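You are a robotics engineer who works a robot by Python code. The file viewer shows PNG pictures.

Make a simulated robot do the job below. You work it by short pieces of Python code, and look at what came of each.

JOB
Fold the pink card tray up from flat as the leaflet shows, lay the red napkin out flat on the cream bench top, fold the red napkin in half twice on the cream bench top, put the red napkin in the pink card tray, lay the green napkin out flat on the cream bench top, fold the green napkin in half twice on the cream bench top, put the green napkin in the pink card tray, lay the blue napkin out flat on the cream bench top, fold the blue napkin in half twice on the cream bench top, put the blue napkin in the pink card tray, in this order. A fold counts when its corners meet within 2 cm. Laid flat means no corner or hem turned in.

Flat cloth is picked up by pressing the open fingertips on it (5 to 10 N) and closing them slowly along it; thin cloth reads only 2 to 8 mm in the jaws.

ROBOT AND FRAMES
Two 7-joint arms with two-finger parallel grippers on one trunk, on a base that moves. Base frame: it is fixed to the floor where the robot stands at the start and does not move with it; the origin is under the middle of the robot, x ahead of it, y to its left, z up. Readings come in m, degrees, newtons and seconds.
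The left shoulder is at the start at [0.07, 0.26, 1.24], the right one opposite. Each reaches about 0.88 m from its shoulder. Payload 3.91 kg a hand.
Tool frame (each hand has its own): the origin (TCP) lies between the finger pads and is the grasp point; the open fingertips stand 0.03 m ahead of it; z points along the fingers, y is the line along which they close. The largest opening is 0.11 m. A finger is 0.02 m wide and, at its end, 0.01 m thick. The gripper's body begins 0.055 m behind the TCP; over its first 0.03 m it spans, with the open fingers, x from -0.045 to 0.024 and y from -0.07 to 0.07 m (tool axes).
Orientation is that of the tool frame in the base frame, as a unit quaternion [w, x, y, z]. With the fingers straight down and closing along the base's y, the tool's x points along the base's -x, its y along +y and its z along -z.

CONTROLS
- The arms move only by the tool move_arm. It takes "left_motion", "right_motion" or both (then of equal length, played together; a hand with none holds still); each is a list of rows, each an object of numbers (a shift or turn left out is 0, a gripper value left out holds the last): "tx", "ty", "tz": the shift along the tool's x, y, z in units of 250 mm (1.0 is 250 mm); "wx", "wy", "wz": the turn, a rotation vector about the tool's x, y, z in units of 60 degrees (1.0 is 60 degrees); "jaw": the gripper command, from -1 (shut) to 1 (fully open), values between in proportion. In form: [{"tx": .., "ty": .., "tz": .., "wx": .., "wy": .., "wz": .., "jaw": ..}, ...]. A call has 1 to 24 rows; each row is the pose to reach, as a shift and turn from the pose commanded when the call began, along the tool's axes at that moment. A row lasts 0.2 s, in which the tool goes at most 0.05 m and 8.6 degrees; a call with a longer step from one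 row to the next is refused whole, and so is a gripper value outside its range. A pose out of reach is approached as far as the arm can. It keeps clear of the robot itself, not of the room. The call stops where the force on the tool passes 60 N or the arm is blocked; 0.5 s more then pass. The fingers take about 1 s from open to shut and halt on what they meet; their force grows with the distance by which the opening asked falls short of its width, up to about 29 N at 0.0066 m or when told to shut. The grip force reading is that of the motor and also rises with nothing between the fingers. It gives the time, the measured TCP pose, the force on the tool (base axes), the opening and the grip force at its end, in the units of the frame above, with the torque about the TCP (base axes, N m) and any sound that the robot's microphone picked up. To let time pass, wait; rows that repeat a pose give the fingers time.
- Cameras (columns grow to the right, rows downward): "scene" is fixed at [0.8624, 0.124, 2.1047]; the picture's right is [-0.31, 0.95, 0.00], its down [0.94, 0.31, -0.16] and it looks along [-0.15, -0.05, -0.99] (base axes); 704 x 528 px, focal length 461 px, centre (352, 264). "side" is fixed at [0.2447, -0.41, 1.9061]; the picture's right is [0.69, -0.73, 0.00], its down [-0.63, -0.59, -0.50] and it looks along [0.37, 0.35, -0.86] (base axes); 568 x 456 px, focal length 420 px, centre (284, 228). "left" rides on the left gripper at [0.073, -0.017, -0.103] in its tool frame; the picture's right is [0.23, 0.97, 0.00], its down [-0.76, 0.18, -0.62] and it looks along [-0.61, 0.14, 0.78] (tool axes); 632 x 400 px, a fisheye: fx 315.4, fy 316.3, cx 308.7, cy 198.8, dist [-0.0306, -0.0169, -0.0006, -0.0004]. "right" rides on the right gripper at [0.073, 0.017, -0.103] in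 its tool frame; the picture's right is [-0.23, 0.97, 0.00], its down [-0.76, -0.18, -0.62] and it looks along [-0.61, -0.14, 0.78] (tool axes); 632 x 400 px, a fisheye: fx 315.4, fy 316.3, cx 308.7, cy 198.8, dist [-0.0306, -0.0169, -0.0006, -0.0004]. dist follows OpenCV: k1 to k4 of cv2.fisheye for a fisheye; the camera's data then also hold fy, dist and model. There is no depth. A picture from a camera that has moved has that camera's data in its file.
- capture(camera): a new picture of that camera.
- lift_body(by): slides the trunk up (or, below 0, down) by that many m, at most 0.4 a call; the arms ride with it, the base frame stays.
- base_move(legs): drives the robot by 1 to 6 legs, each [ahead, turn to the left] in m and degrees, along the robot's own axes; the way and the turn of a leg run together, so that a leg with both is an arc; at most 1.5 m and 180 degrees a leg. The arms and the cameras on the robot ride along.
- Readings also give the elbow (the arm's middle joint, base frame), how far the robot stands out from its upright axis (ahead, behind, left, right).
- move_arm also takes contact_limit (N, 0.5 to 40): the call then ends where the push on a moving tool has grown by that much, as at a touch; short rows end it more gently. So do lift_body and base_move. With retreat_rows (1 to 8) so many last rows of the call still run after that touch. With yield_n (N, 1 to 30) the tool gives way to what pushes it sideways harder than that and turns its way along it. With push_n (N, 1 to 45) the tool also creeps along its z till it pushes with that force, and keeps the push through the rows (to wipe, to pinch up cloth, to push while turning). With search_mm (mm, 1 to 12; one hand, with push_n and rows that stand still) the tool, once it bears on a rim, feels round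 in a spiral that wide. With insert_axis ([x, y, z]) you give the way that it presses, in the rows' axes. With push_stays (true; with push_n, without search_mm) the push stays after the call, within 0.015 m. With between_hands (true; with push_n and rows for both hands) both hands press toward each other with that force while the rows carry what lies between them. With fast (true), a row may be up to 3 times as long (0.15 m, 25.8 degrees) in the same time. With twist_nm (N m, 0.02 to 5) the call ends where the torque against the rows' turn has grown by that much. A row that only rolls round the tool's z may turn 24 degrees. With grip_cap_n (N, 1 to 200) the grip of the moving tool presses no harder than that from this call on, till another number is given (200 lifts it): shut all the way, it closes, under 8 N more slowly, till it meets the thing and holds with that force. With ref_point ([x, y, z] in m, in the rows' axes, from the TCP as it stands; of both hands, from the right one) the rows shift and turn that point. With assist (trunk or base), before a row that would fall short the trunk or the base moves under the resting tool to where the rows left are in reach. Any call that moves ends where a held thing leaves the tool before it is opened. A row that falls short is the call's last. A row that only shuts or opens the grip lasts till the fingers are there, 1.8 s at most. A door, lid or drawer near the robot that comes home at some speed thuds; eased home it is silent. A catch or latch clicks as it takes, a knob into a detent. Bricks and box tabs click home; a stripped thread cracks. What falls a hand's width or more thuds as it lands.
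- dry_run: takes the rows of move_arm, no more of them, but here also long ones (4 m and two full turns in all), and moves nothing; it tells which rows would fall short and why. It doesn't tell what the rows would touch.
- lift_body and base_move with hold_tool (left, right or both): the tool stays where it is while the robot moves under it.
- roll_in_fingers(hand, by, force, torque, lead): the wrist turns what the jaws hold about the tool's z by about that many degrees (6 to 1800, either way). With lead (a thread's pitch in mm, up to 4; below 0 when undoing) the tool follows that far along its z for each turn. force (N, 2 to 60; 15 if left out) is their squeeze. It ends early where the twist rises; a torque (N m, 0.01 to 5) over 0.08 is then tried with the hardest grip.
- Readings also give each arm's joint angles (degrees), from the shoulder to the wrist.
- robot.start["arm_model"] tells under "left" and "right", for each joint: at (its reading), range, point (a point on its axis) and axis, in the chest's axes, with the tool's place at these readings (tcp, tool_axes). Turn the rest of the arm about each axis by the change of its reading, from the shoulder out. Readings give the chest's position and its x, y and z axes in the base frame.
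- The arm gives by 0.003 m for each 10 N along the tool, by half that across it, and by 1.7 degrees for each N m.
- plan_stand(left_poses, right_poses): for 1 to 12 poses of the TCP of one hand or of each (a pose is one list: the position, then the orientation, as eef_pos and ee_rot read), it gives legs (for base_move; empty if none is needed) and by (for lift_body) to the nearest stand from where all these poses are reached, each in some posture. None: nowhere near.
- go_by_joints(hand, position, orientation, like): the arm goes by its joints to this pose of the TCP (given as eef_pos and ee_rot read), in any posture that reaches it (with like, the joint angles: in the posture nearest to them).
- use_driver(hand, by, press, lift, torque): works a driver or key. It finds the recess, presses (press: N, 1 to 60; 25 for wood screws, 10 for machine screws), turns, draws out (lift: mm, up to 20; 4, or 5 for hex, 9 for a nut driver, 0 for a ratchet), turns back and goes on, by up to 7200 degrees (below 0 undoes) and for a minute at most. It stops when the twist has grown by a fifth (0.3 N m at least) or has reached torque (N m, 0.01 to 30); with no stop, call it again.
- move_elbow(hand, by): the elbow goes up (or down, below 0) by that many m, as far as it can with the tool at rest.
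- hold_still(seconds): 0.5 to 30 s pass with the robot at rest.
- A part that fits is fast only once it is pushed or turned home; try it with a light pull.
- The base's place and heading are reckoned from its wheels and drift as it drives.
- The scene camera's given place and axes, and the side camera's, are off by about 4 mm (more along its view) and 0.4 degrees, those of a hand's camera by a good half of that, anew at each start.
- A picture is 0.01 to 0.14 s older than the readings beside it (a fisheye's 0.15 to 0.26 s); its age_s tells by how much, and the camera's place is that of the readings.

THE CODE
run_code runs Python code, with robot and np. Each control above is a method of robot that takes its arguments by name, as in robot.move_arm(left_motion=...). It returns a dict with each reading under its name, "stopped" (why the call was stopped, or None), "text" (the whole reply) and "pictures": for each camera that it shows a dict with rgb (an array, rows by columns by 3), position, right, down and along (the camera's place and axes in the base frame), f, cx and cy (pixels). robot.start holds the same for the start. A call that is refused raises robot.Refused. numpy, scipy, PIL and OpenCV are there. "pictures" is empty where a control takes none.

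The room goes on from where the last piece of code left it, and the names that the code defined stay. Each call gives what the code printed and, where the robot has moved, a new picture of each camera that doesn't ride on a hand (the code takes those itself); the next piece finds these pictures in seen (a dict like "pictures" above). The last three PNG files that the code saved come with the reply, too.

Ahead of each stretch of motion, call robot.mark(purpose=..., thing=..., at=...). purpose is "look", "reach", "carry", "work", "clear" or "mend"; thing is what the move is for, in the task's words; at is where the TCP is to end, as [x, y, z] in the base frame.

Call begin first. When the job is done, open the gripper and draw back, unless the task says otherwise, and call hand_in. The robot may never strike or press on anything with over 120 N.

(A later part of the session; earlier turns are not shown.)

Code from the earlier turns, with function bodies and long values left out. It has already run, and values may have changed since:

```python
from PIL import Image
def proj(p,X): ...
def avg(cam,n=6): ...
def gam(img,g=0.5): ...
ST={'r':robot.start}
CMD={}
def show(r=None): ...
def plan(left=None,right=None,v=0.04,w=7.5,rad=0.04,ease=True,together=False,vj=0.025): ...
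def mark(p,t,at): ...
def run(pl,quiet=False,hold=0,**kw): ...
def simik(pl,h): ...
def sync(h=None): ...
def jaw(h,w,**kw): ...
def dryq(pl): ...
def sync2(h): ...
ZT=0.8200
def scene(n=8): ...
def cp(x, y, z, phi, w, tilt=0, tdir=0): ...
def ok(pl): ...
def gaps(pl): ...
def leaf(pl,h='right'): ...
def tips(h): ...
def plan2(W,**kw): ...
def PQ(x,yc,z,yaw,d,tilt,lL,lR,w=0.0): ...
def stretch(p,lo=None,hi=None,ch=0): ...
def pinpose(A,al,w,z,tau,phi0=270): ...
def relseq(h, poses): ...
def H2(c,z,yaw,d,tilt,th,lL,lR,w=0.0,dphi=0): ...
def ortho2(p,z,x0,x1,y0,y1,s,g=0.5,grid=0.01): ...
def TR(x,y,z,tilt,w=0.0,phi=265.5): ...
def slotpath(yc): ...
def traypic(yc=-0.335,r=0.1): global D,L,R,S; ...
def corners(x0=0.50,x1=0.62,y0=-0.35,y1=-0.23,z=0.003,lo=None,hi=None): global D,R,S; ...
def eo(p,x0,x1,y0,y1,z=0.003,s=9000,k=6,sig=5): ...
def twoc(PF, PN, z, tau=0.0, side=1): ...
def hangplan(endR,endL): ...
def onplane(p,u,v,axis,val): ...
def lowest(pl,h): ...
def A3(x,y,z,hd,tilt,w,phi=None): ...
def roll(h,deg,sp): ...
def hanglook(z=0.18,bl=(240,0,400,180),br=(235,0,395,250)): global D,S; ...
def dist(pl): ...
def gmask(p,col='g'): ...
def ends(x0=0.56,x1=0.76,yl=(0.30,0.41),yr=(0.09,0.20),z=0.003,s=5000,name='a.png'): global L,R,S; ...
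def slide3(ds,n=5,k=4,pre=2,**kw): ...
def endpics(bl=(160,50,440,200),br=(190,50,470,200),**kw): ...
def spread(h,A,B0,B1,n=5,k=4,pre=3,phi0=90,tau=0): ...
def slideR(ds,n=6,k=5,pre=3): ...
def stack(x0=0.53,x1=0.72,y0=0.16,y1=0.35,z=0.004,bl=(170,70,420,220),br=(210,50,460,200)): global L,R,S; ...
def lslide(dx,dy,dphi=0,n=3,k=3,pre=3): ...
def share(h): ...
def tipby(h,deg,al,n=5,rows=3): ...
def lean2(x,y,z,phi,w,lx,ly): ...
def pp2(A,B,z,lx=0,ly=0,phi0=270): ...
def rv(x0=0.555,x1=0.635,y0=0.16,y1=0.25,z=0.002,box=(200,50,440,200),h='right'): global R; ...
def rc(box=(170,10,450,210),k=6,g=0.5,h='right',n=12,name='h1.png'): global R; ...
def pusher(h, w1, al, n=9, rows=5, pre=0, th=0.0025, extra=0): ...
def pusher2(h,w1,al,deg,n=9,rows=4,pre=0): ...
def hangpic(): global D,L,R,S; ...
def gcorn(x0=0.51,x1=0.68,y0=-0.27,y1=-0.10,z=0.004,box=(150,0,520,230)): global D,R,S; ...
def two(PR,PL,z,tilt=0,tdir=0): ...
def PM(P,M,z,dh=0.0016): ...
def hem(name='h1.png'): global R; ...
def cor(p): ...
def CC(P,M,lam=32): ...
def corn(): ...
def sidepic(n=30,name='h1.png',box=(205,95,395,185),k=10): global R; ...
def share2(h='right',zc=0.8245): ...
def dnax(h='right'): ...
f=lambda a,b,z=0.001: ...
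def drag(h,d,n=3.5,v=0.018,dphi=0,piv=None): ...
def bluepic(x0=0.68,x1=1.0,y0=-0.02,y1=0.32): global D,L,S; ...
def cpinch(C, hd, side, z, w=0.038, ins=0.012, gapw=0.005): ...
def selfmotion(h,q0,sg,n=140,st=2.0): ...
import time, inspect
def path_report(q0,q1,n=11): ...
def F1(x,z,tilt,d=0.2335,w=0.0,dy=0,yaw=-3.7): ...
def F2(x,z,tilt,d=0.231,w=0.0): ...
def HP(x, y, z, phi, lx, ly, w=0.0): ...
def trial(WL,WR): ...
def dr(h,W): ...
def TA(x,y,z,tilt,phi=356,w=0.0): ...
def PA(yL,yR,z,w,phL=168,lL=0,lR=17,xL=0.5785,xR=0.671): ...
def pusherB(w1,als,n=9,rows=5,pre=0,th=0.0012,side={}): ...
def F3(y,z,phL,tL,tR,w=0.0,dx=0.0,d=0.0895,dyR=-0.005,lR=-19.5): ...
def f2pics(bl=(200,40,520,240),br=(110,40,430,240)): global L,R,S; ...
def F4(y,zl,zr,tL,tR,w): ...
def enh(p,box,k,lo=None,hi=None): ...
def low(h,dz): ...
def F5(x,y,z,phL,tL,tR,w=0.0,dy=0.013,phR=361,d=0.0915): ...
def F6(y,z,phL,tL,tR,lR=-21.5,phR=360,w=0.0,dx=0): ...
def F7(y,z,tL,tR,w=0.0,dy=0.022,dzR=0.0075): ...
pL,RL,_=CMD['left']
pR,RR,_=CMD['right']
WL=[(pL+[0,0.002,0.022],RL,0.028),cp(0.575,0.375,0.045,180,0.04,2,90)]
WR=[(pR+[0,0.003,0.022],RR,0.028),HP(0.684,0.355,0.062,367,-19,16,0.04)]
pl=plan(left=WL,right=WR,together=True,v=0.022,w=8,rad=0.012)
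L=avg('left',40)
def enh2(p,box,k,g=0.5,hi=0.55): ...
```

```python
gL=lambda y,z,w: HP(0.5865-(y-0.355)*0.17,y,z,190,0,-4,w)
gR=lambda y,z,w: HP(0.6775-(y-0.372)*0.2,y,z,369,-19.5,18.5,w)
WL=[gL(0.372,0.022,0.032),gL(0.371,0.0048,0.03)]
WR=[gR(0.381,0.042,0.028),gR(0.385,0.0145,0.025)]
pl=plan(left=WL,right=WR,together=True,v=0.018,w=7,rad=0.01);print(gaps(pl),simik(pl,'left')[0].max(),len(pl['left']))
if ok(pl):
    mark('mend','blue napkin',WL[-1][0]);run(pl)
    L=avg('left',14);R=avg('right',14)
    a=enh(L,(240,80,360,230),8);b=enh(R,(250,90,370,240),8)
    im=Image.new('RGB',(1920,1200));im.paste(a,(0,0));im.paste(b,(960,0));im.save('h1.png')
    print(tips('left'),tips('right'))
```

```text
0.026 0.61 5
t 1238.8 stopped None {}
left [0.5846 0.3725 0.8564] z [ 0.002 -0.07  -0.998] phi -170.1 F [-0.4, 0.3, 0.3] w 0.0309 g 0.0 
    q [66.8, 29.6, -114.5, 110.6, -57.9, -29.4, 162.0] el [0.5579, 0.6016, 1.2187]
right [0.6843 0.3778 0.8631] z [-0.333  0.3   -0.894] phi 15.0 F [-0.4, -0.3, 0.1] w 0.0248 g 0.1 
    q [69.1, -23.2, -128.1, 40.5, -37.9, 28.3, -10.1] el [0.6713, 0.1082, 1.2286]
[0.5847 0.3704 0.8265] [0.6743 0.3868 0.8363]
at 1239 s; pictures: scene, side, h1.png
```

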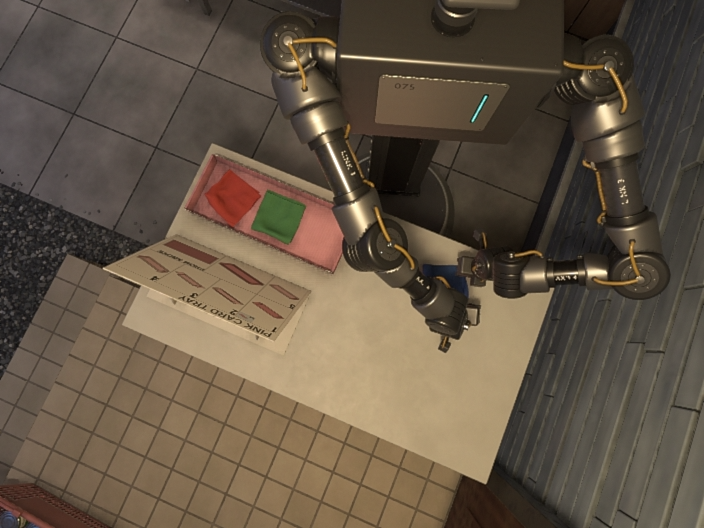

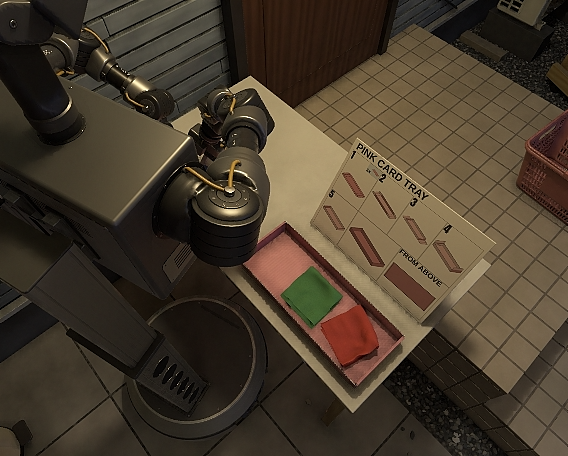

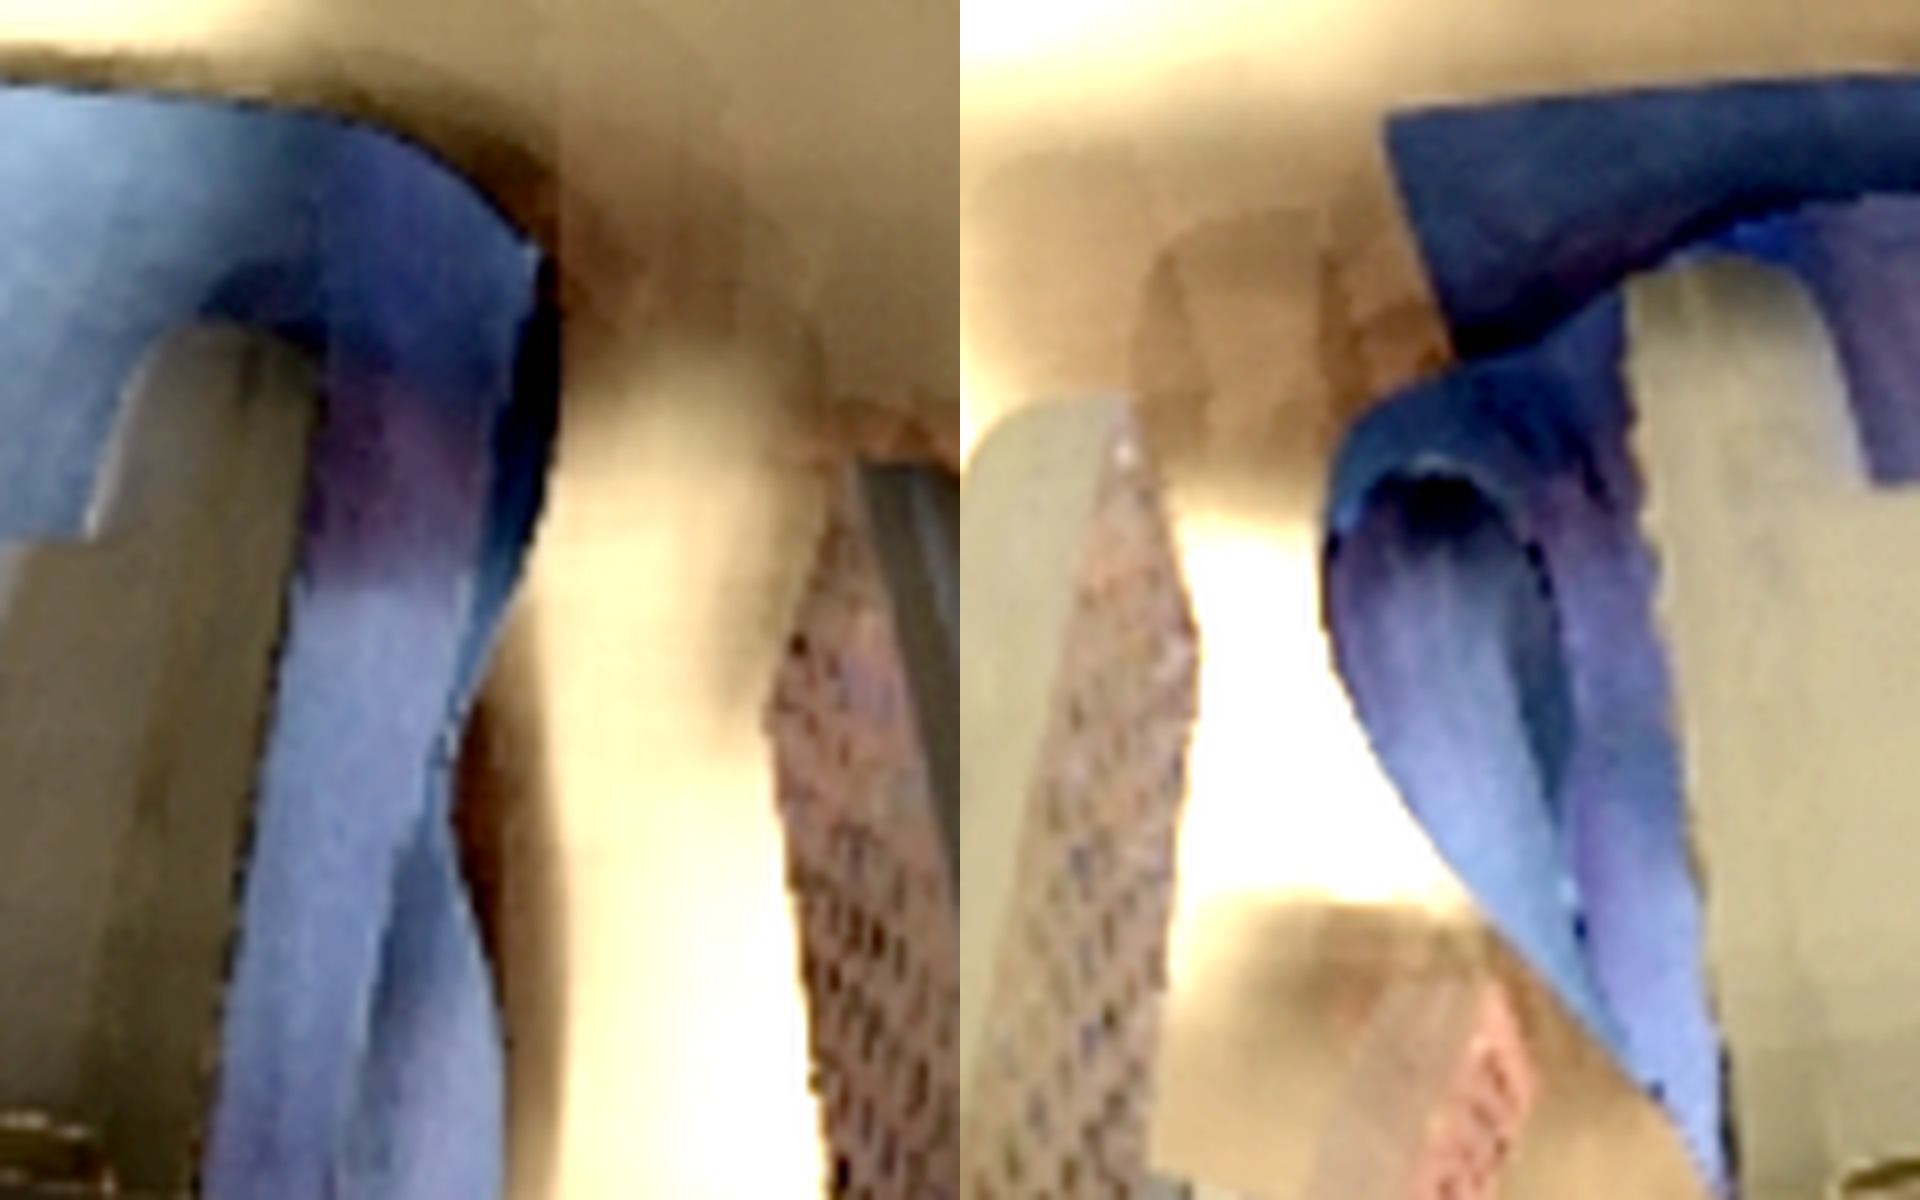

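```python
WL=[gL(0.3665,0.003,0.021),gL(0.361,0.0032,0.010),gL(0.356,0.0038,0.0)]
WR=[gR(0.3813,0.0118,0.017),gR(0.3772,0.0104,0.008),gR(0.3735,0.0095,0.0)]
pl=plan(left=WL,right=WR,together=True,v=0.01,vj=0.007,rad=0.001,ease=False);print(len(pl['left']))
run(pl,hold=1,quiet=True)
if min(ST['r']['left_finger_force'],ST['r']['right_finger_force'])<20:
    jaw(['left','right'],0,grip_cap_n=25)
show()
L=avg('left',14);R=avg('right',14)
a=enh(L,(240,80,360,200),8);b=enh(R,(250,90,370,210),8)
im=Image.new('RGB',(1920,960));im.paste(a,(0,0));im.paste(b,(960,0));im.save('h1.png')
print(tips('left'),tips('right'))
```

```text
5
t 1240.3 stopped None {}
left [0.5874 0.3573 0.8545] z [ 0.    -0.07  -0.998] phi -170.2 F [0.3, 0.1, 0.1] w 0.0021 g 29.2 
    q [66.4, 27.3, -113.9, 109.9, -58.9, -29.6, 163.9] el [0.5649, 0.594, 1.2154]
right [0.6865 0.3666 0.8571] z [-0.331  0.3   -0.895] phi 15.0 F [-0.3, 0.4, 0.7] w 0.0017 g 29.4 
    q [69.1, -21.2, -127.5, 43.0, -37.6, 26.8, -10.6] el [0.6826, 0.0983, 1.227]
[0.5874 0.3552 0.8246] [0.6766 0.3756 0.8303]
at 1240 s; pictures: scene, side, h1.png
```

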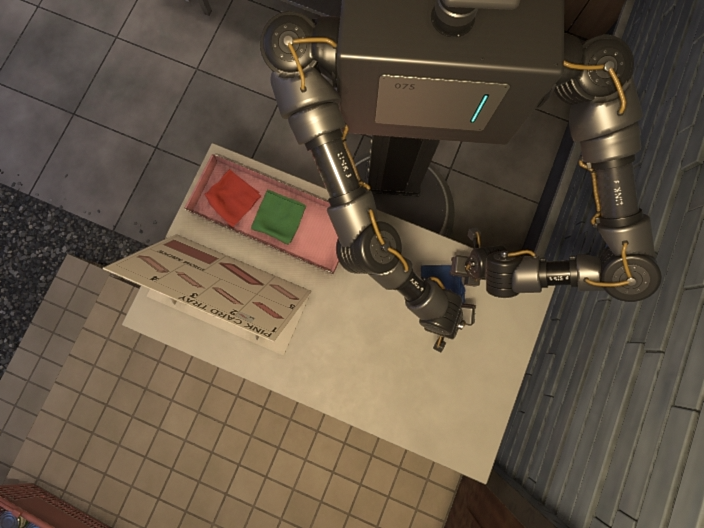

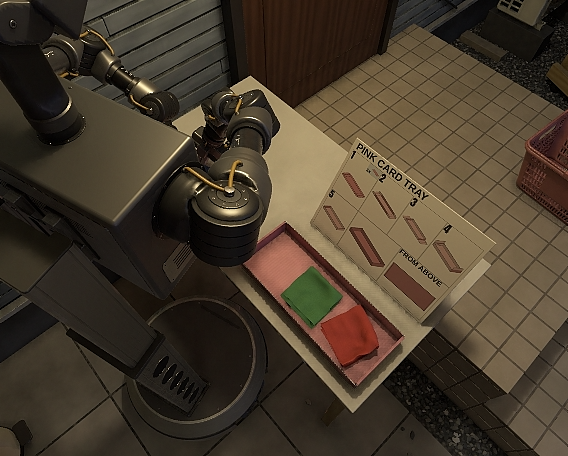

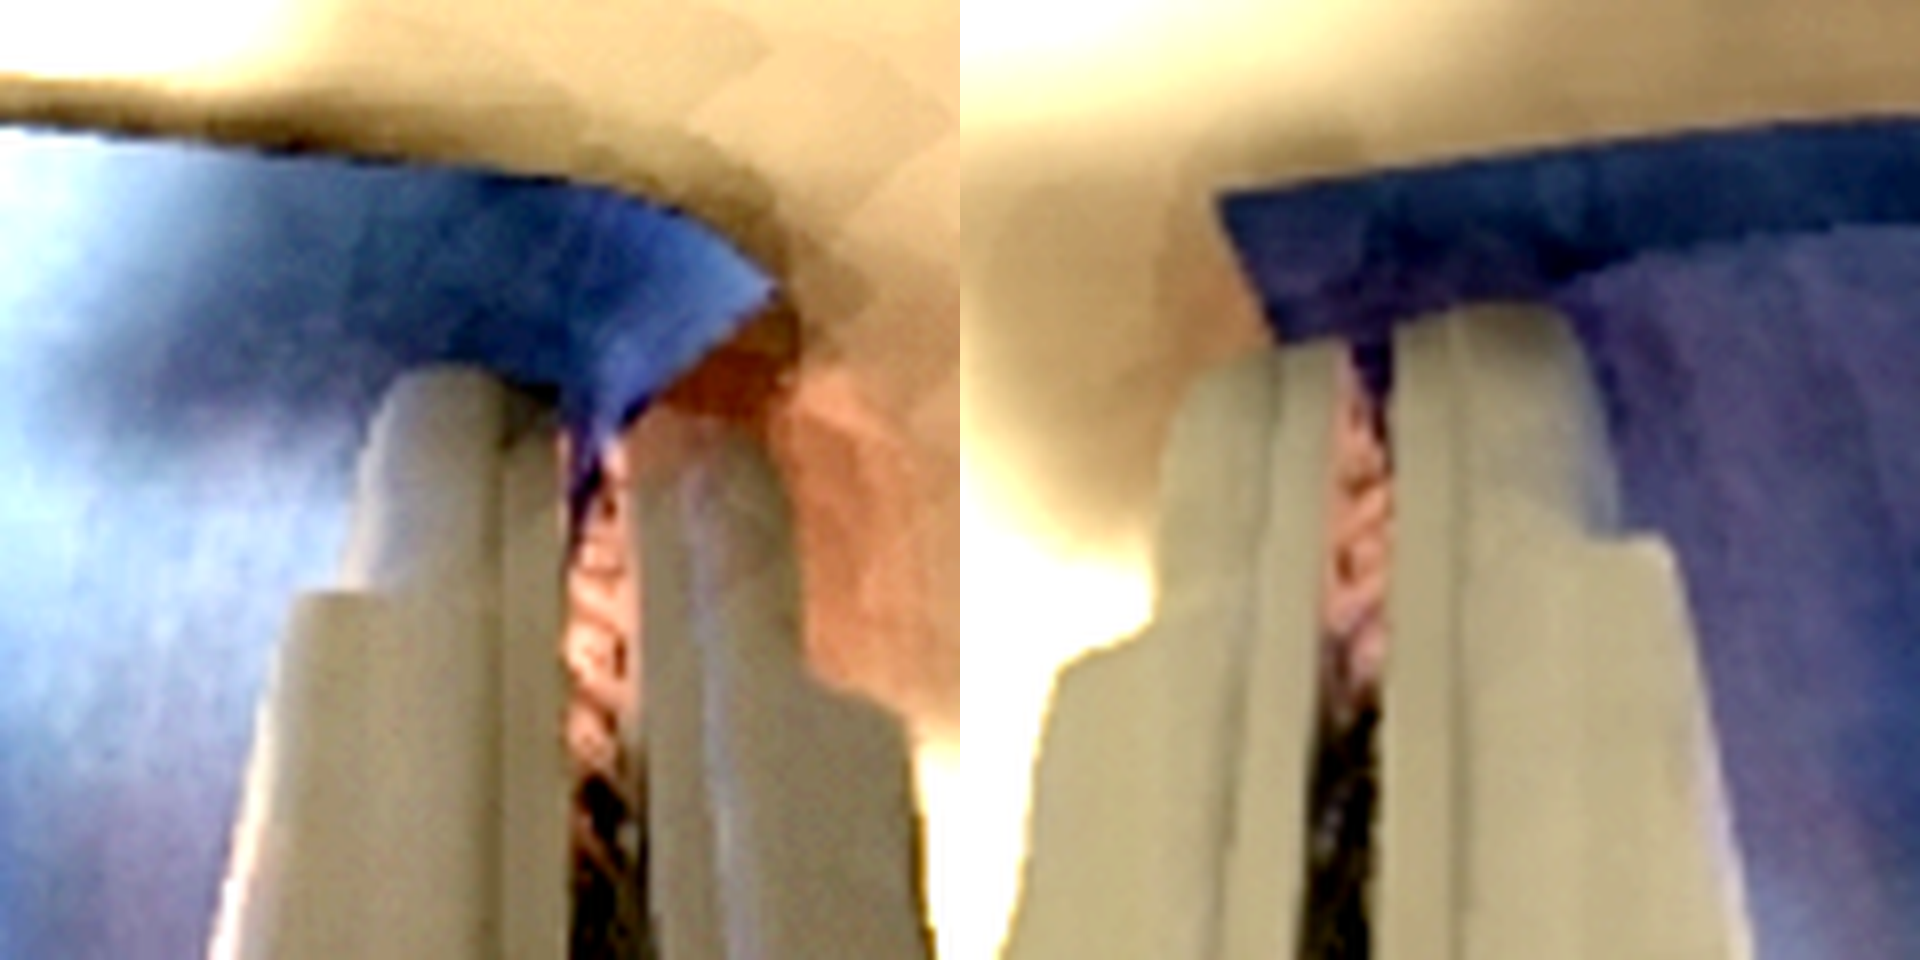

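```python
def F8(x,y,z,hd,phL,tL,tR,lR=-21.5,phR=None,w=0.0,d=0.0915,dz=0.005):
    u=np.array([np.cos(np.radians(hd)),np.sin(np.radians(hd))])*d
    return HP(x,y,z,phL,0,tL,w),HP(x+u[0],y+u[1],z+dz,358+hd*0.6 if phR is None else phR,lR,tR,w)
sync2('left');sync2('right')
W=[F8(0.589,0.349,0.018,13,187,-4,17.5,-19.5),F8(0.594,0.315,0.056,12,178,-4,11,-20.5),F8(0.600,0.262,0.100,9,168,-5,5,-22.5),F8(0.599,0.215,0.098,5,164,-5,3,-23),F8(0.592,0.160,0.055,1,164,-2,3,-23),F8(0.586,0.120,0.024,-3,165,2,5,-22)]
pl=plan2(W,v=0.022,rad=0.012);print(len(pl['left']),gaps(pl),dist(pl).max(),leaf(pl))
if ok(pl) and gaps(pl)>=0.018:
    mark('mend','blue napkin',W[-1][0][0]);run(pl,grip_cap_n=200)
    time.sleep(0.8)
    L=avg('left',10);R=avg('right',10);S=scene(10)
    ims=[ortho2(R,0.002,0.63,0.74,0.10,0.40,6000,0.5,0.01),ortho2(L,0.002,0.54,0.65,0.10,0.40,6000,0.5,0.01)]
    im=Image.new('RGB',(ims[0].width,ims[0].height*2));im.paste(ims[0],(0,0));im.paste(ims[1],(0,ims[0].height));im.save('a.png')
    ortho2(S,0.002,0.54,0.73,0.10,0.41,4500,0.55,0.01).save('c.png')
    print(tips('left'),tips('right'))
```

```text
17 0.019 0.092 0.169
t 1244.2 stopped None {}
left [0.586  0.1198 0.8728] z [ 0.     0.032 -0.999] phi 165.1 F [0.1, -0.1, 0.2] w 0.0021 g 28.9 
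    q [67.6, -15.5, -116.3, 92.4, -72.8, -22.2, 171.4] el [0.6381, 0.3257, 1.216]
right [0.6898 0.1117 0.8776] z [-0.377  0.079 -0.923] phi -1.8 F [0.4, -0.3, -0.1] w 0.0017 g 29.0 
    q [76.4, 12.5, -121.3, 89.2, -51.0, 9.4, 2.4] el [0.7752, -0.1017, 1.2626]
[0.586  0.1208 0.8428] [0.6785 0.1141 0.8499]
at 1244 s; pictures: scene, side, a.png, c.png
```

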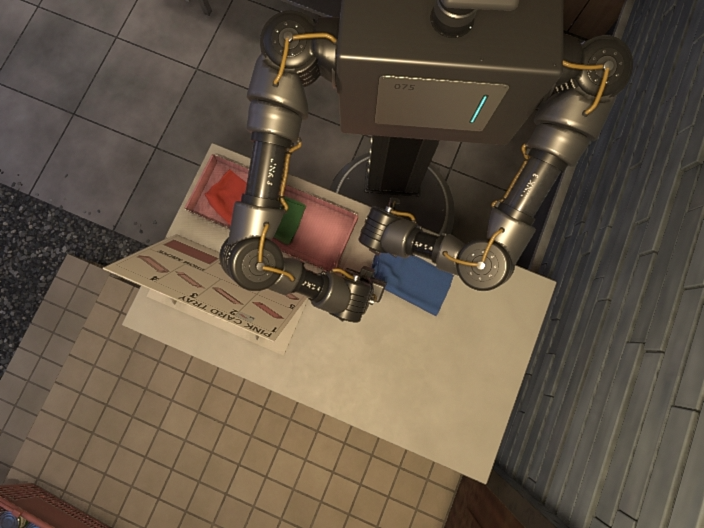

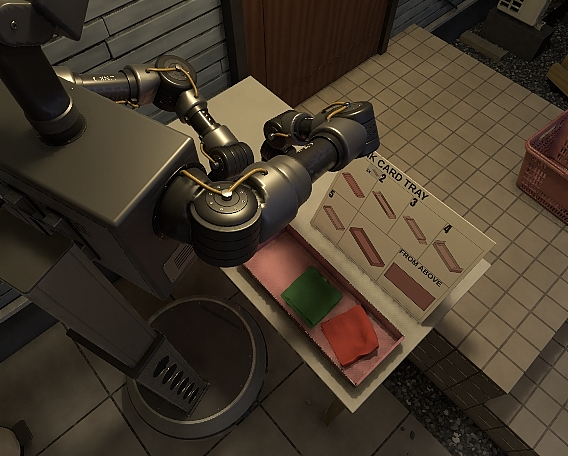

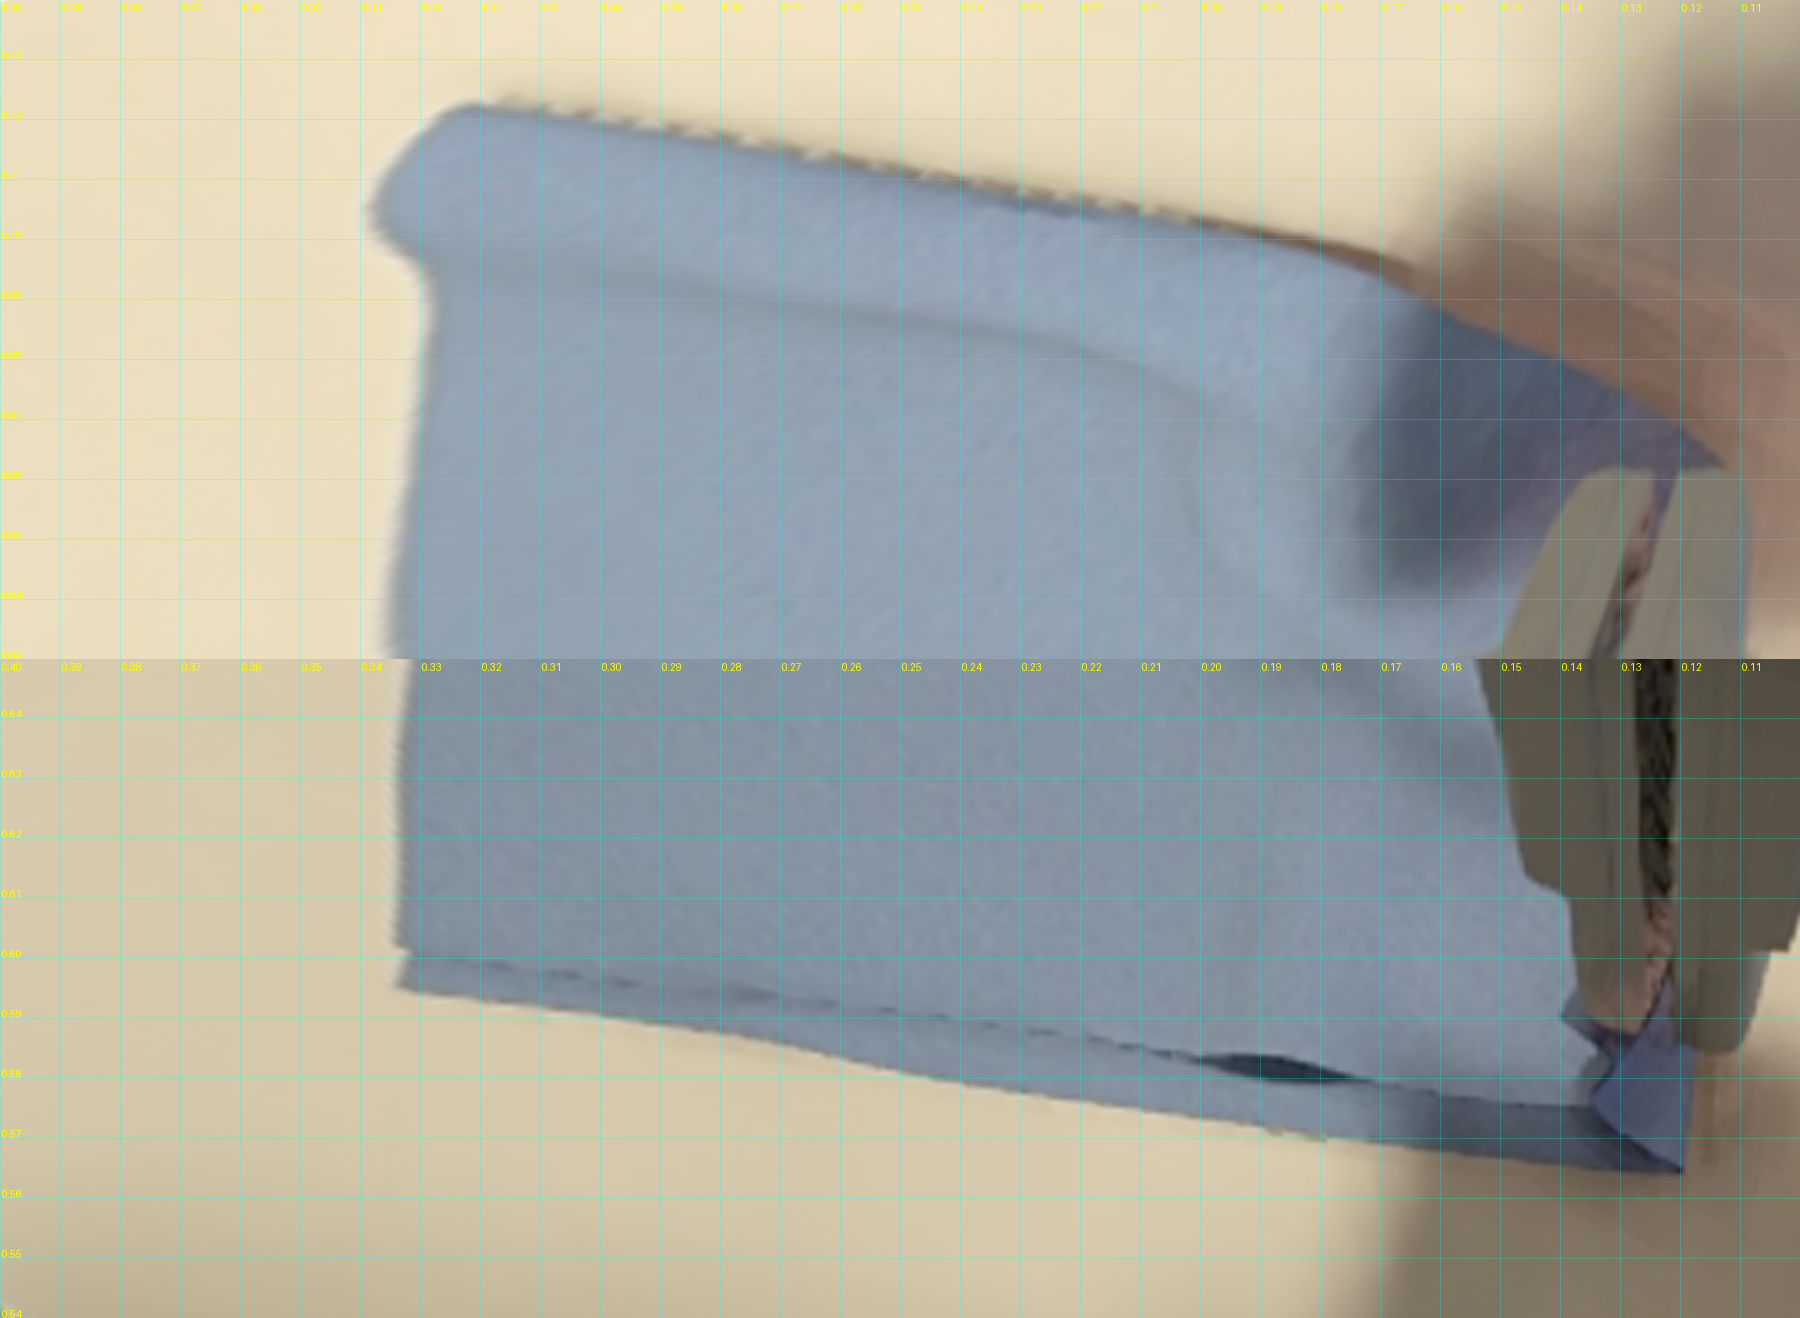

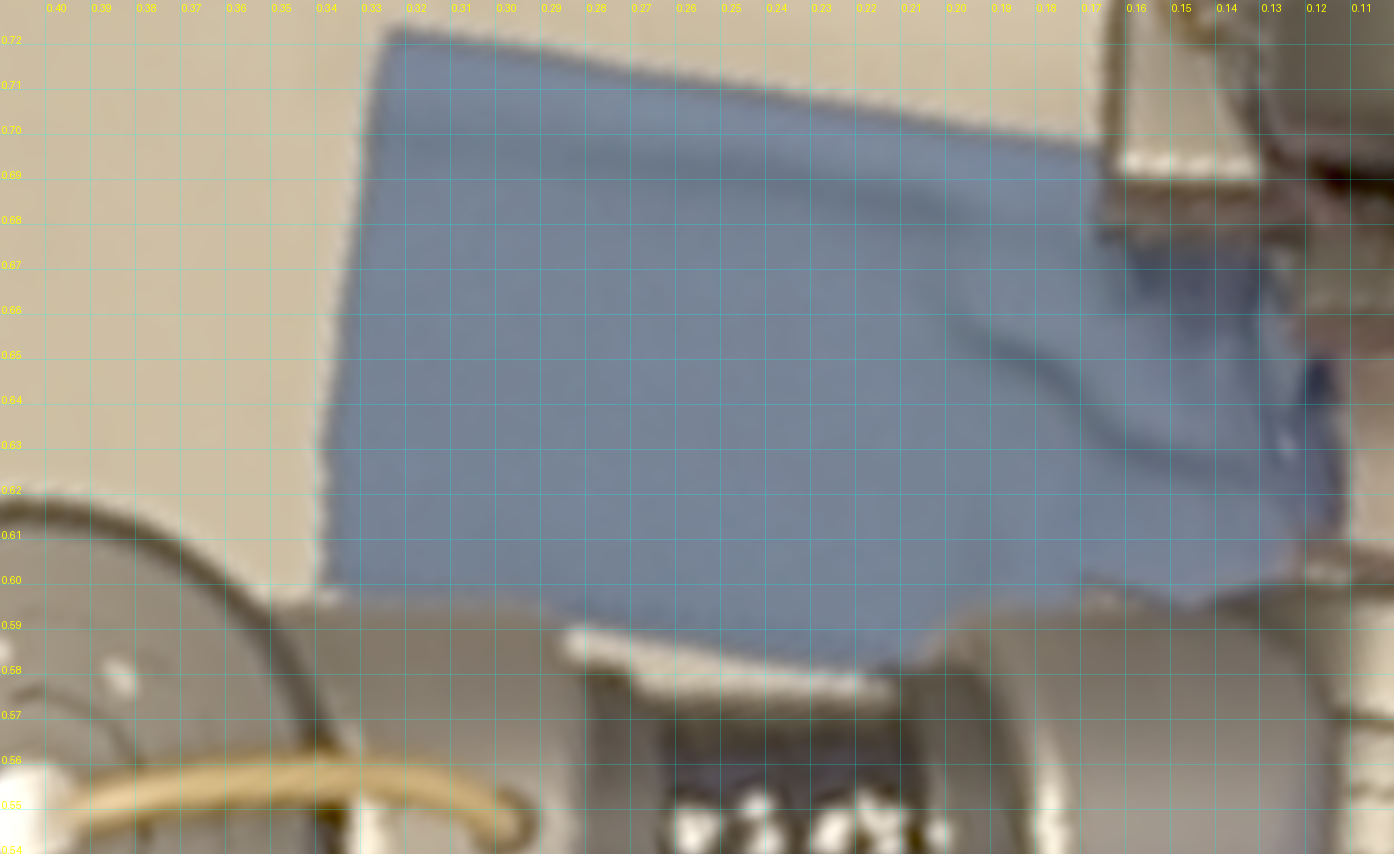

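```python
xl=lambda y:0.586+(y-0.121)*0.149
W=[F8(xl(0.140),0.140,0.048,-5,164,0,4,-22.5,354),F8(xl(0.175),0.175,0.082,-7,161,-3,3,-22,353),F8(xl(0.210),0.210,0.113,-9,161,-6,3,-21.5,352),F8(xl(0.262),0.262,0.072,-9.5,165,-10,2,-20,352),F8(xl(0.300),0.300,0.034,-9.5,169,-15,2,-19.5,352)]
pl=plan2(W,v=0.02,rad=0.012);print(len(pl['left']),gaps(pl),dist(pl).max(),leaf(pl),simik(pl,'left')[0].max())
def f2pics(bl=(80,60,400,220),br=(220,60,540,220),y0=0.18,y1=0.38):
    global L,R,S
    L=avg('left',12);R=avg('right',12);S=scene(8)
    ims=[ortho2(R,0.002,0.655,0.74,y0,y1,8000,0.5,0.01),ortho2(L,0.002,0.565,0.65,y0,y1,8000,0.5,0.01)]
    im=Image.new('RGB',(ims[0].width,ims[0].height*2))
    for k,i in enumerate(ims): im.paste(i,(0,k*ims[0].height))
    im.save('a.png')
    a=Image.fromarray(gam(L['rgb'],0.5)).crop(bl);b=Image.fromarray(gam(R['rgb'],0.5)).crop(br)
    a=a.resize((a.width*5,a.height*5),Image.LANCZOS);b=b.resize((b.width*5,b.height*5),Image.LANCZOS)
    im=Image.new('RGB',(max(a.width,b.width),a.height+b.height));im.paste(a,(0,0));im.paste(b,(0,a.height));im.save('h1.png')
    ortho2(S,0.002,0.56,0.75,y0,y1,4500,0.55,0.01).save('c.png')
    print(tips('left'),tips('right'),L['position'],R['position'])
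if ok(pl) and gaps(pl)>=0.018:
    mark('mend','blue napkin',W[-1][0][0]);run(pl)
    time.sleep(0.8);f2pics((110,60,430,220),(200,50,520,210))
```

```text
15 0.024 0.092 0.172 0.59
t 1247.5 stopped None {}
left [0.6138 0.31   0.8815] z [ 0.003 -0.259 -0.966] phi 169.3 F [0.7, -0.3, -0.3] w 0.0021 g 28.3 
    q [67.5, 27.5, -109.3, 110.0, -53.0, -22.1, 139.3] el [0.5666, 0.5968, 1.2192]
right [0.7138 0.2833 0.8869] z [-0.339  0.036 -0.94 ] phi -7.5 F [-0.7, -0.2, -0.1] w 0.0017 g 29.0 
    q [75.6, -17.4, -124.9, 49.6, -56.5, 28.0, 4.9] el [0.7098, 0.0785, 1.2637]
[0.6139 0.3022 0.8525] [0.7036 0.2844 0.8587] [0.5376 0.3331 0.983 ] [0.8143 0.2549 0.9595]
at 1248 s; pictures: scene, side, a.png, h1.png, c.png
```

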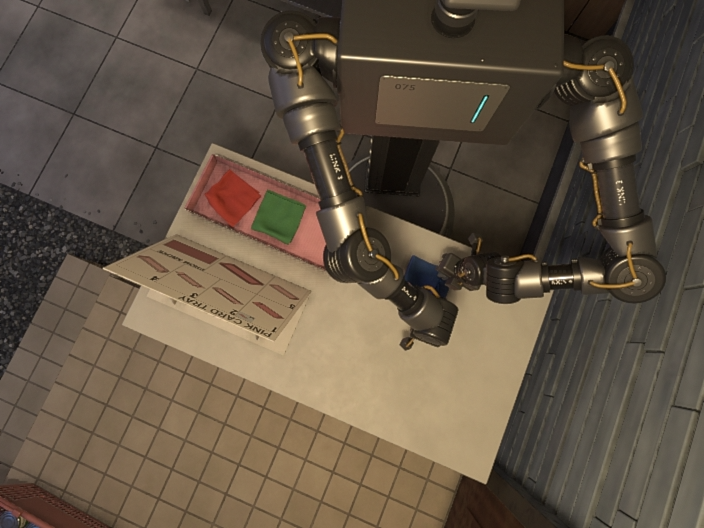

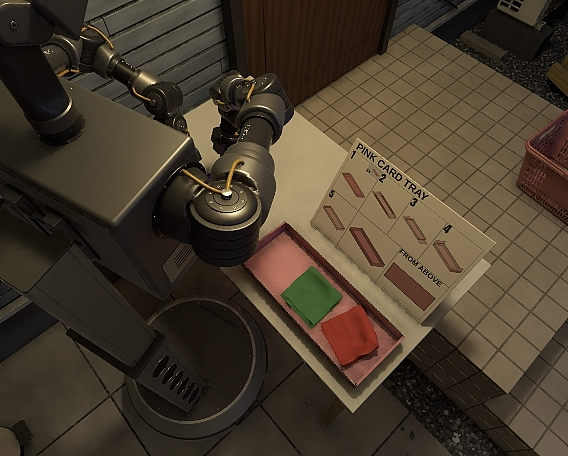

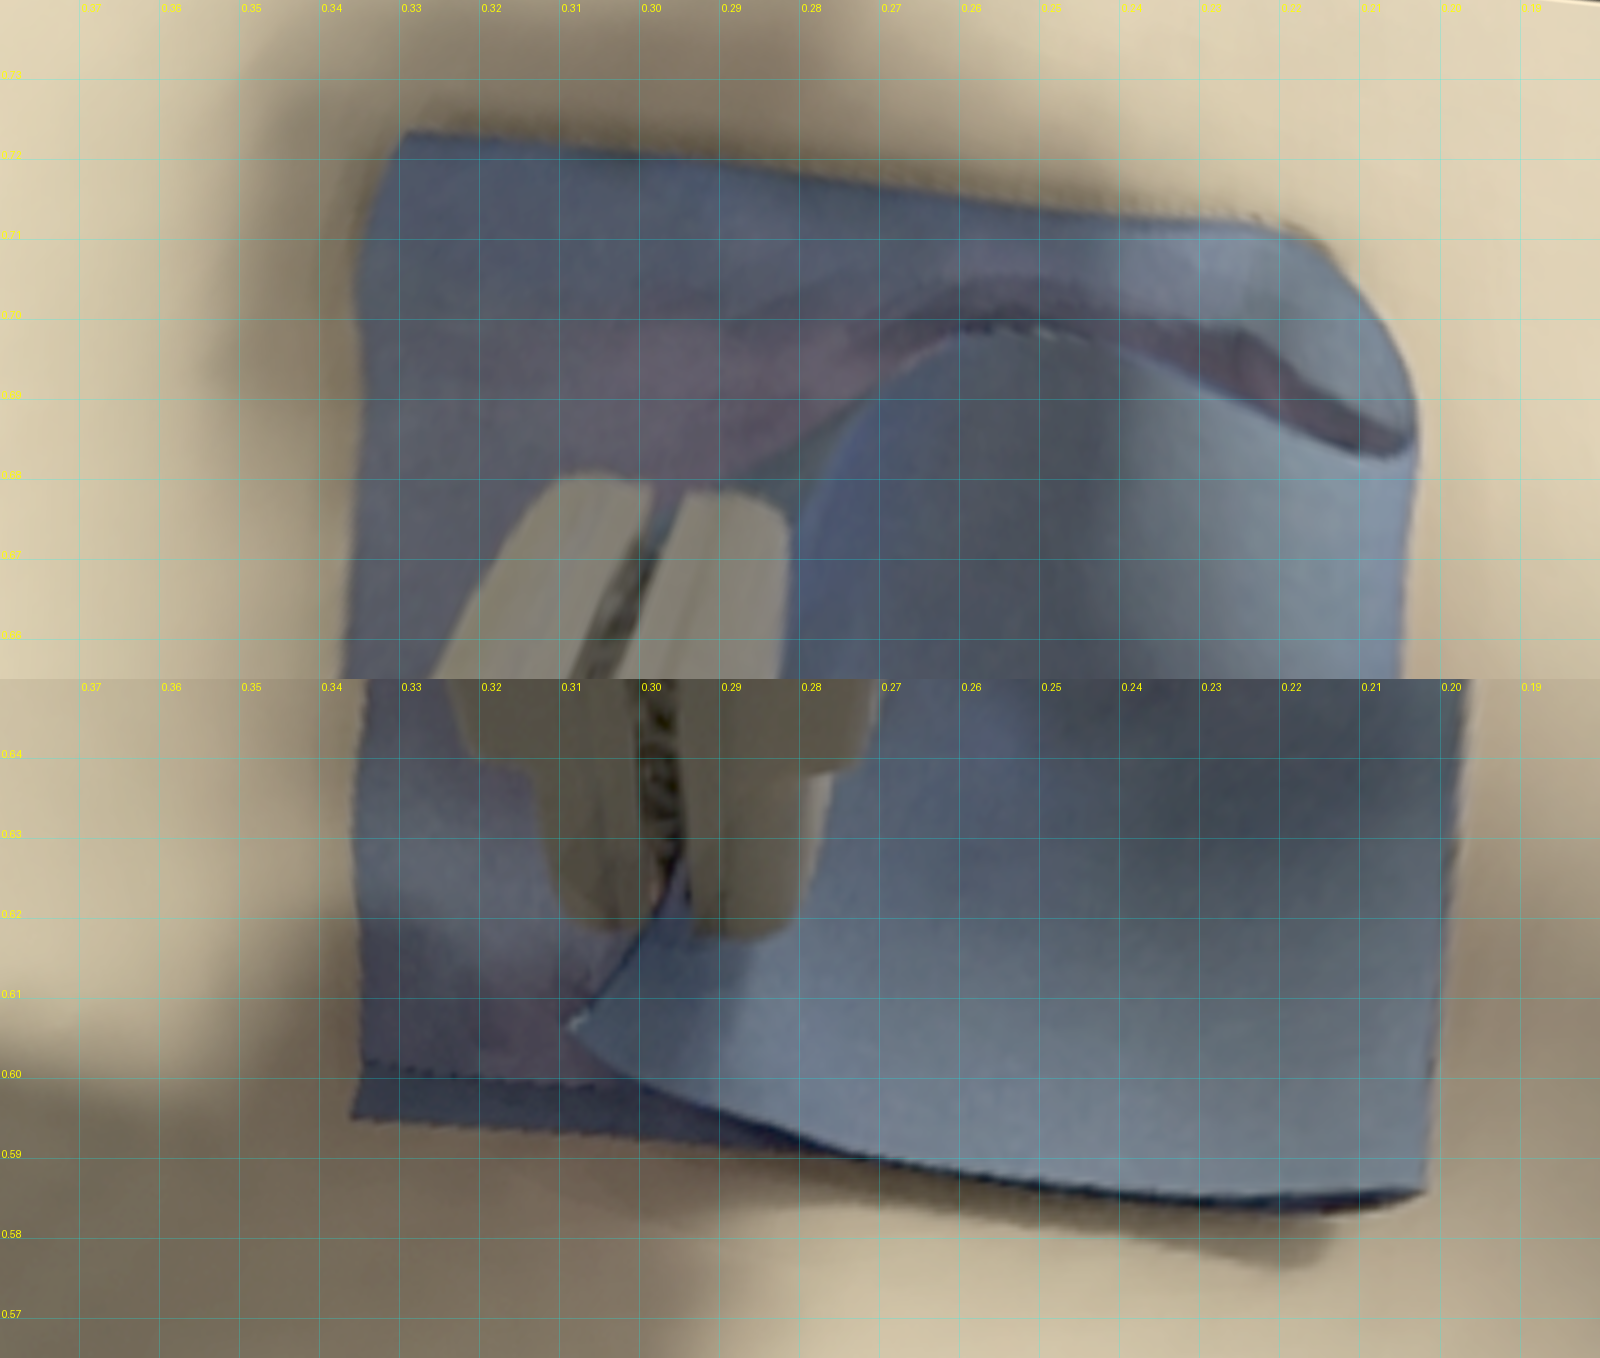

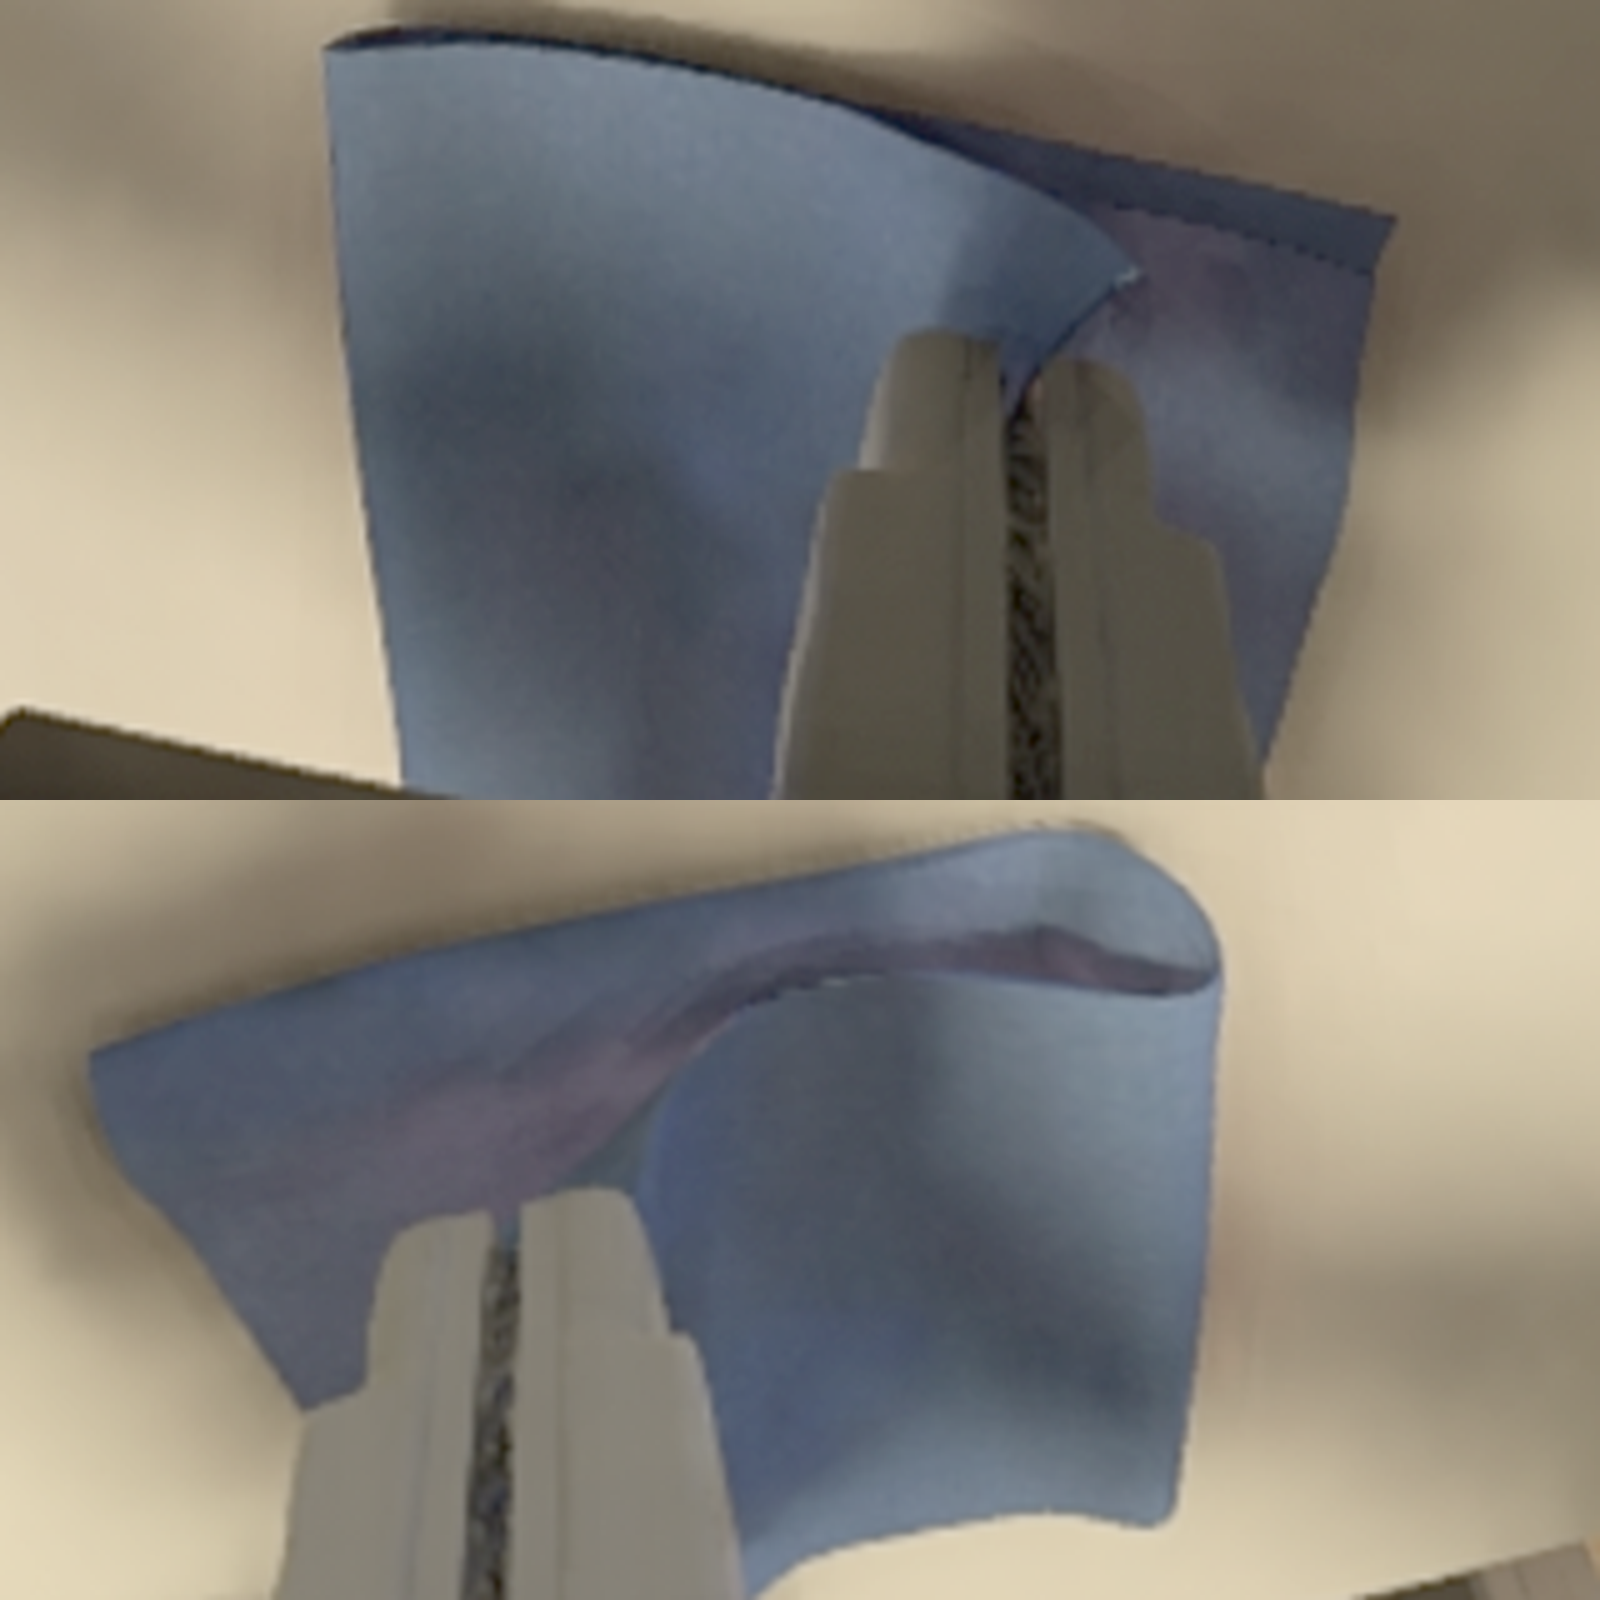

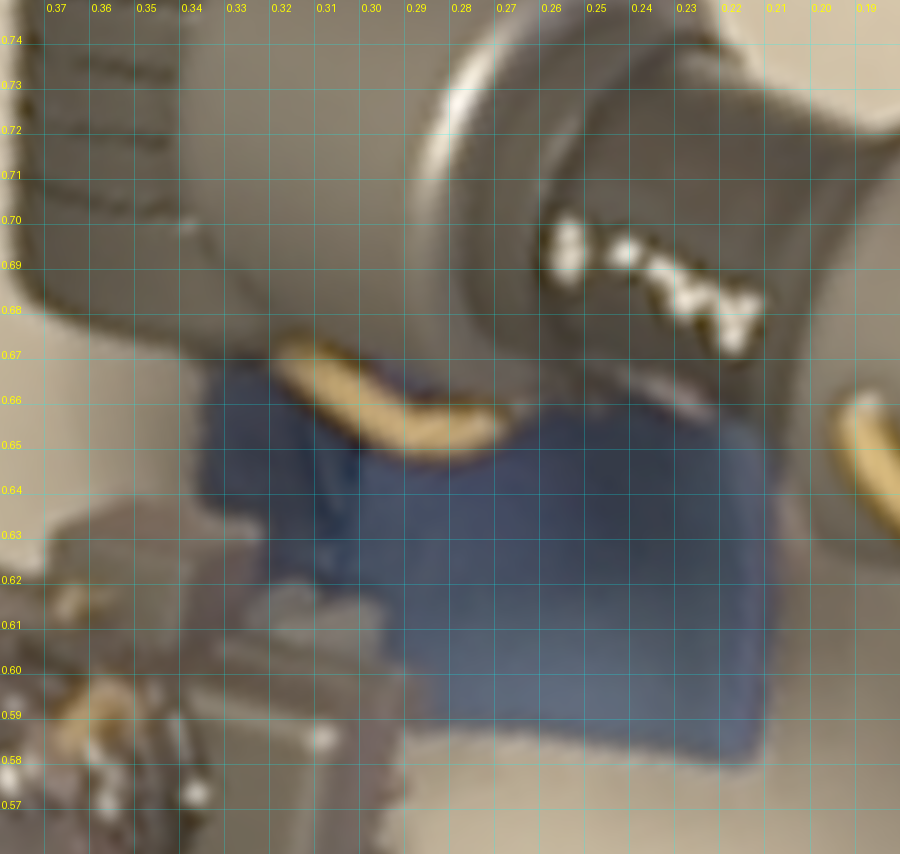

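```python
W=[F8(xl(0.311),0.311,0.028,-8.5,171,-16,2.5,-19.5,353),F8(xl(0.3175),0.3175,0.018,-7.5,172,-18,3.5,-19.5,353,dz=0.006)]
pl=plan2(W,v=0.008,rad=0.005);print(len(pl['left']),gaps(pl),simik(pl,'left')[0].max())
if ok(pl):
    mark('mend','blue napkin',W[-1][0][0]);run(pl)
    time.sleep(0.8);f2pics((90,60,410,220),(220,50,540,210))
```

```text
5 0.034 0.61
t 1249.0 stopped None {}
left [0.6159 0.3269 0.8655] z [ 0.005 -0.303 -0.953] phi 172.4 F [0.3, 0.3, 0.4] w 0.0021 g 29.4 
    q [65.6, 31.1, -109.9, 107.1, -47.7, -19.5, 134.7] el [0.5475, 0.6144, 1.2175]
right [0.7175 0.3033 0.8714] z [-0.334  0.058 -0.941] phi -6.2 F [-0.2, -0.9, -0.7] w 0.0017 g 28.9 
    q [72.6, -22.3, -129.9, 39.1, -54.1, 33.3, 1.8] el [0.6846, 0.1067, 1.2487]
[0.616  0.3178 0.8369] [0.7075 0.305  0.8432] [0.5398 0.3505 0.9657] [0.8175 0.2727 0.9438]
at 1249 s; pictures: scene, side, a.png, h1.png, c.png
```

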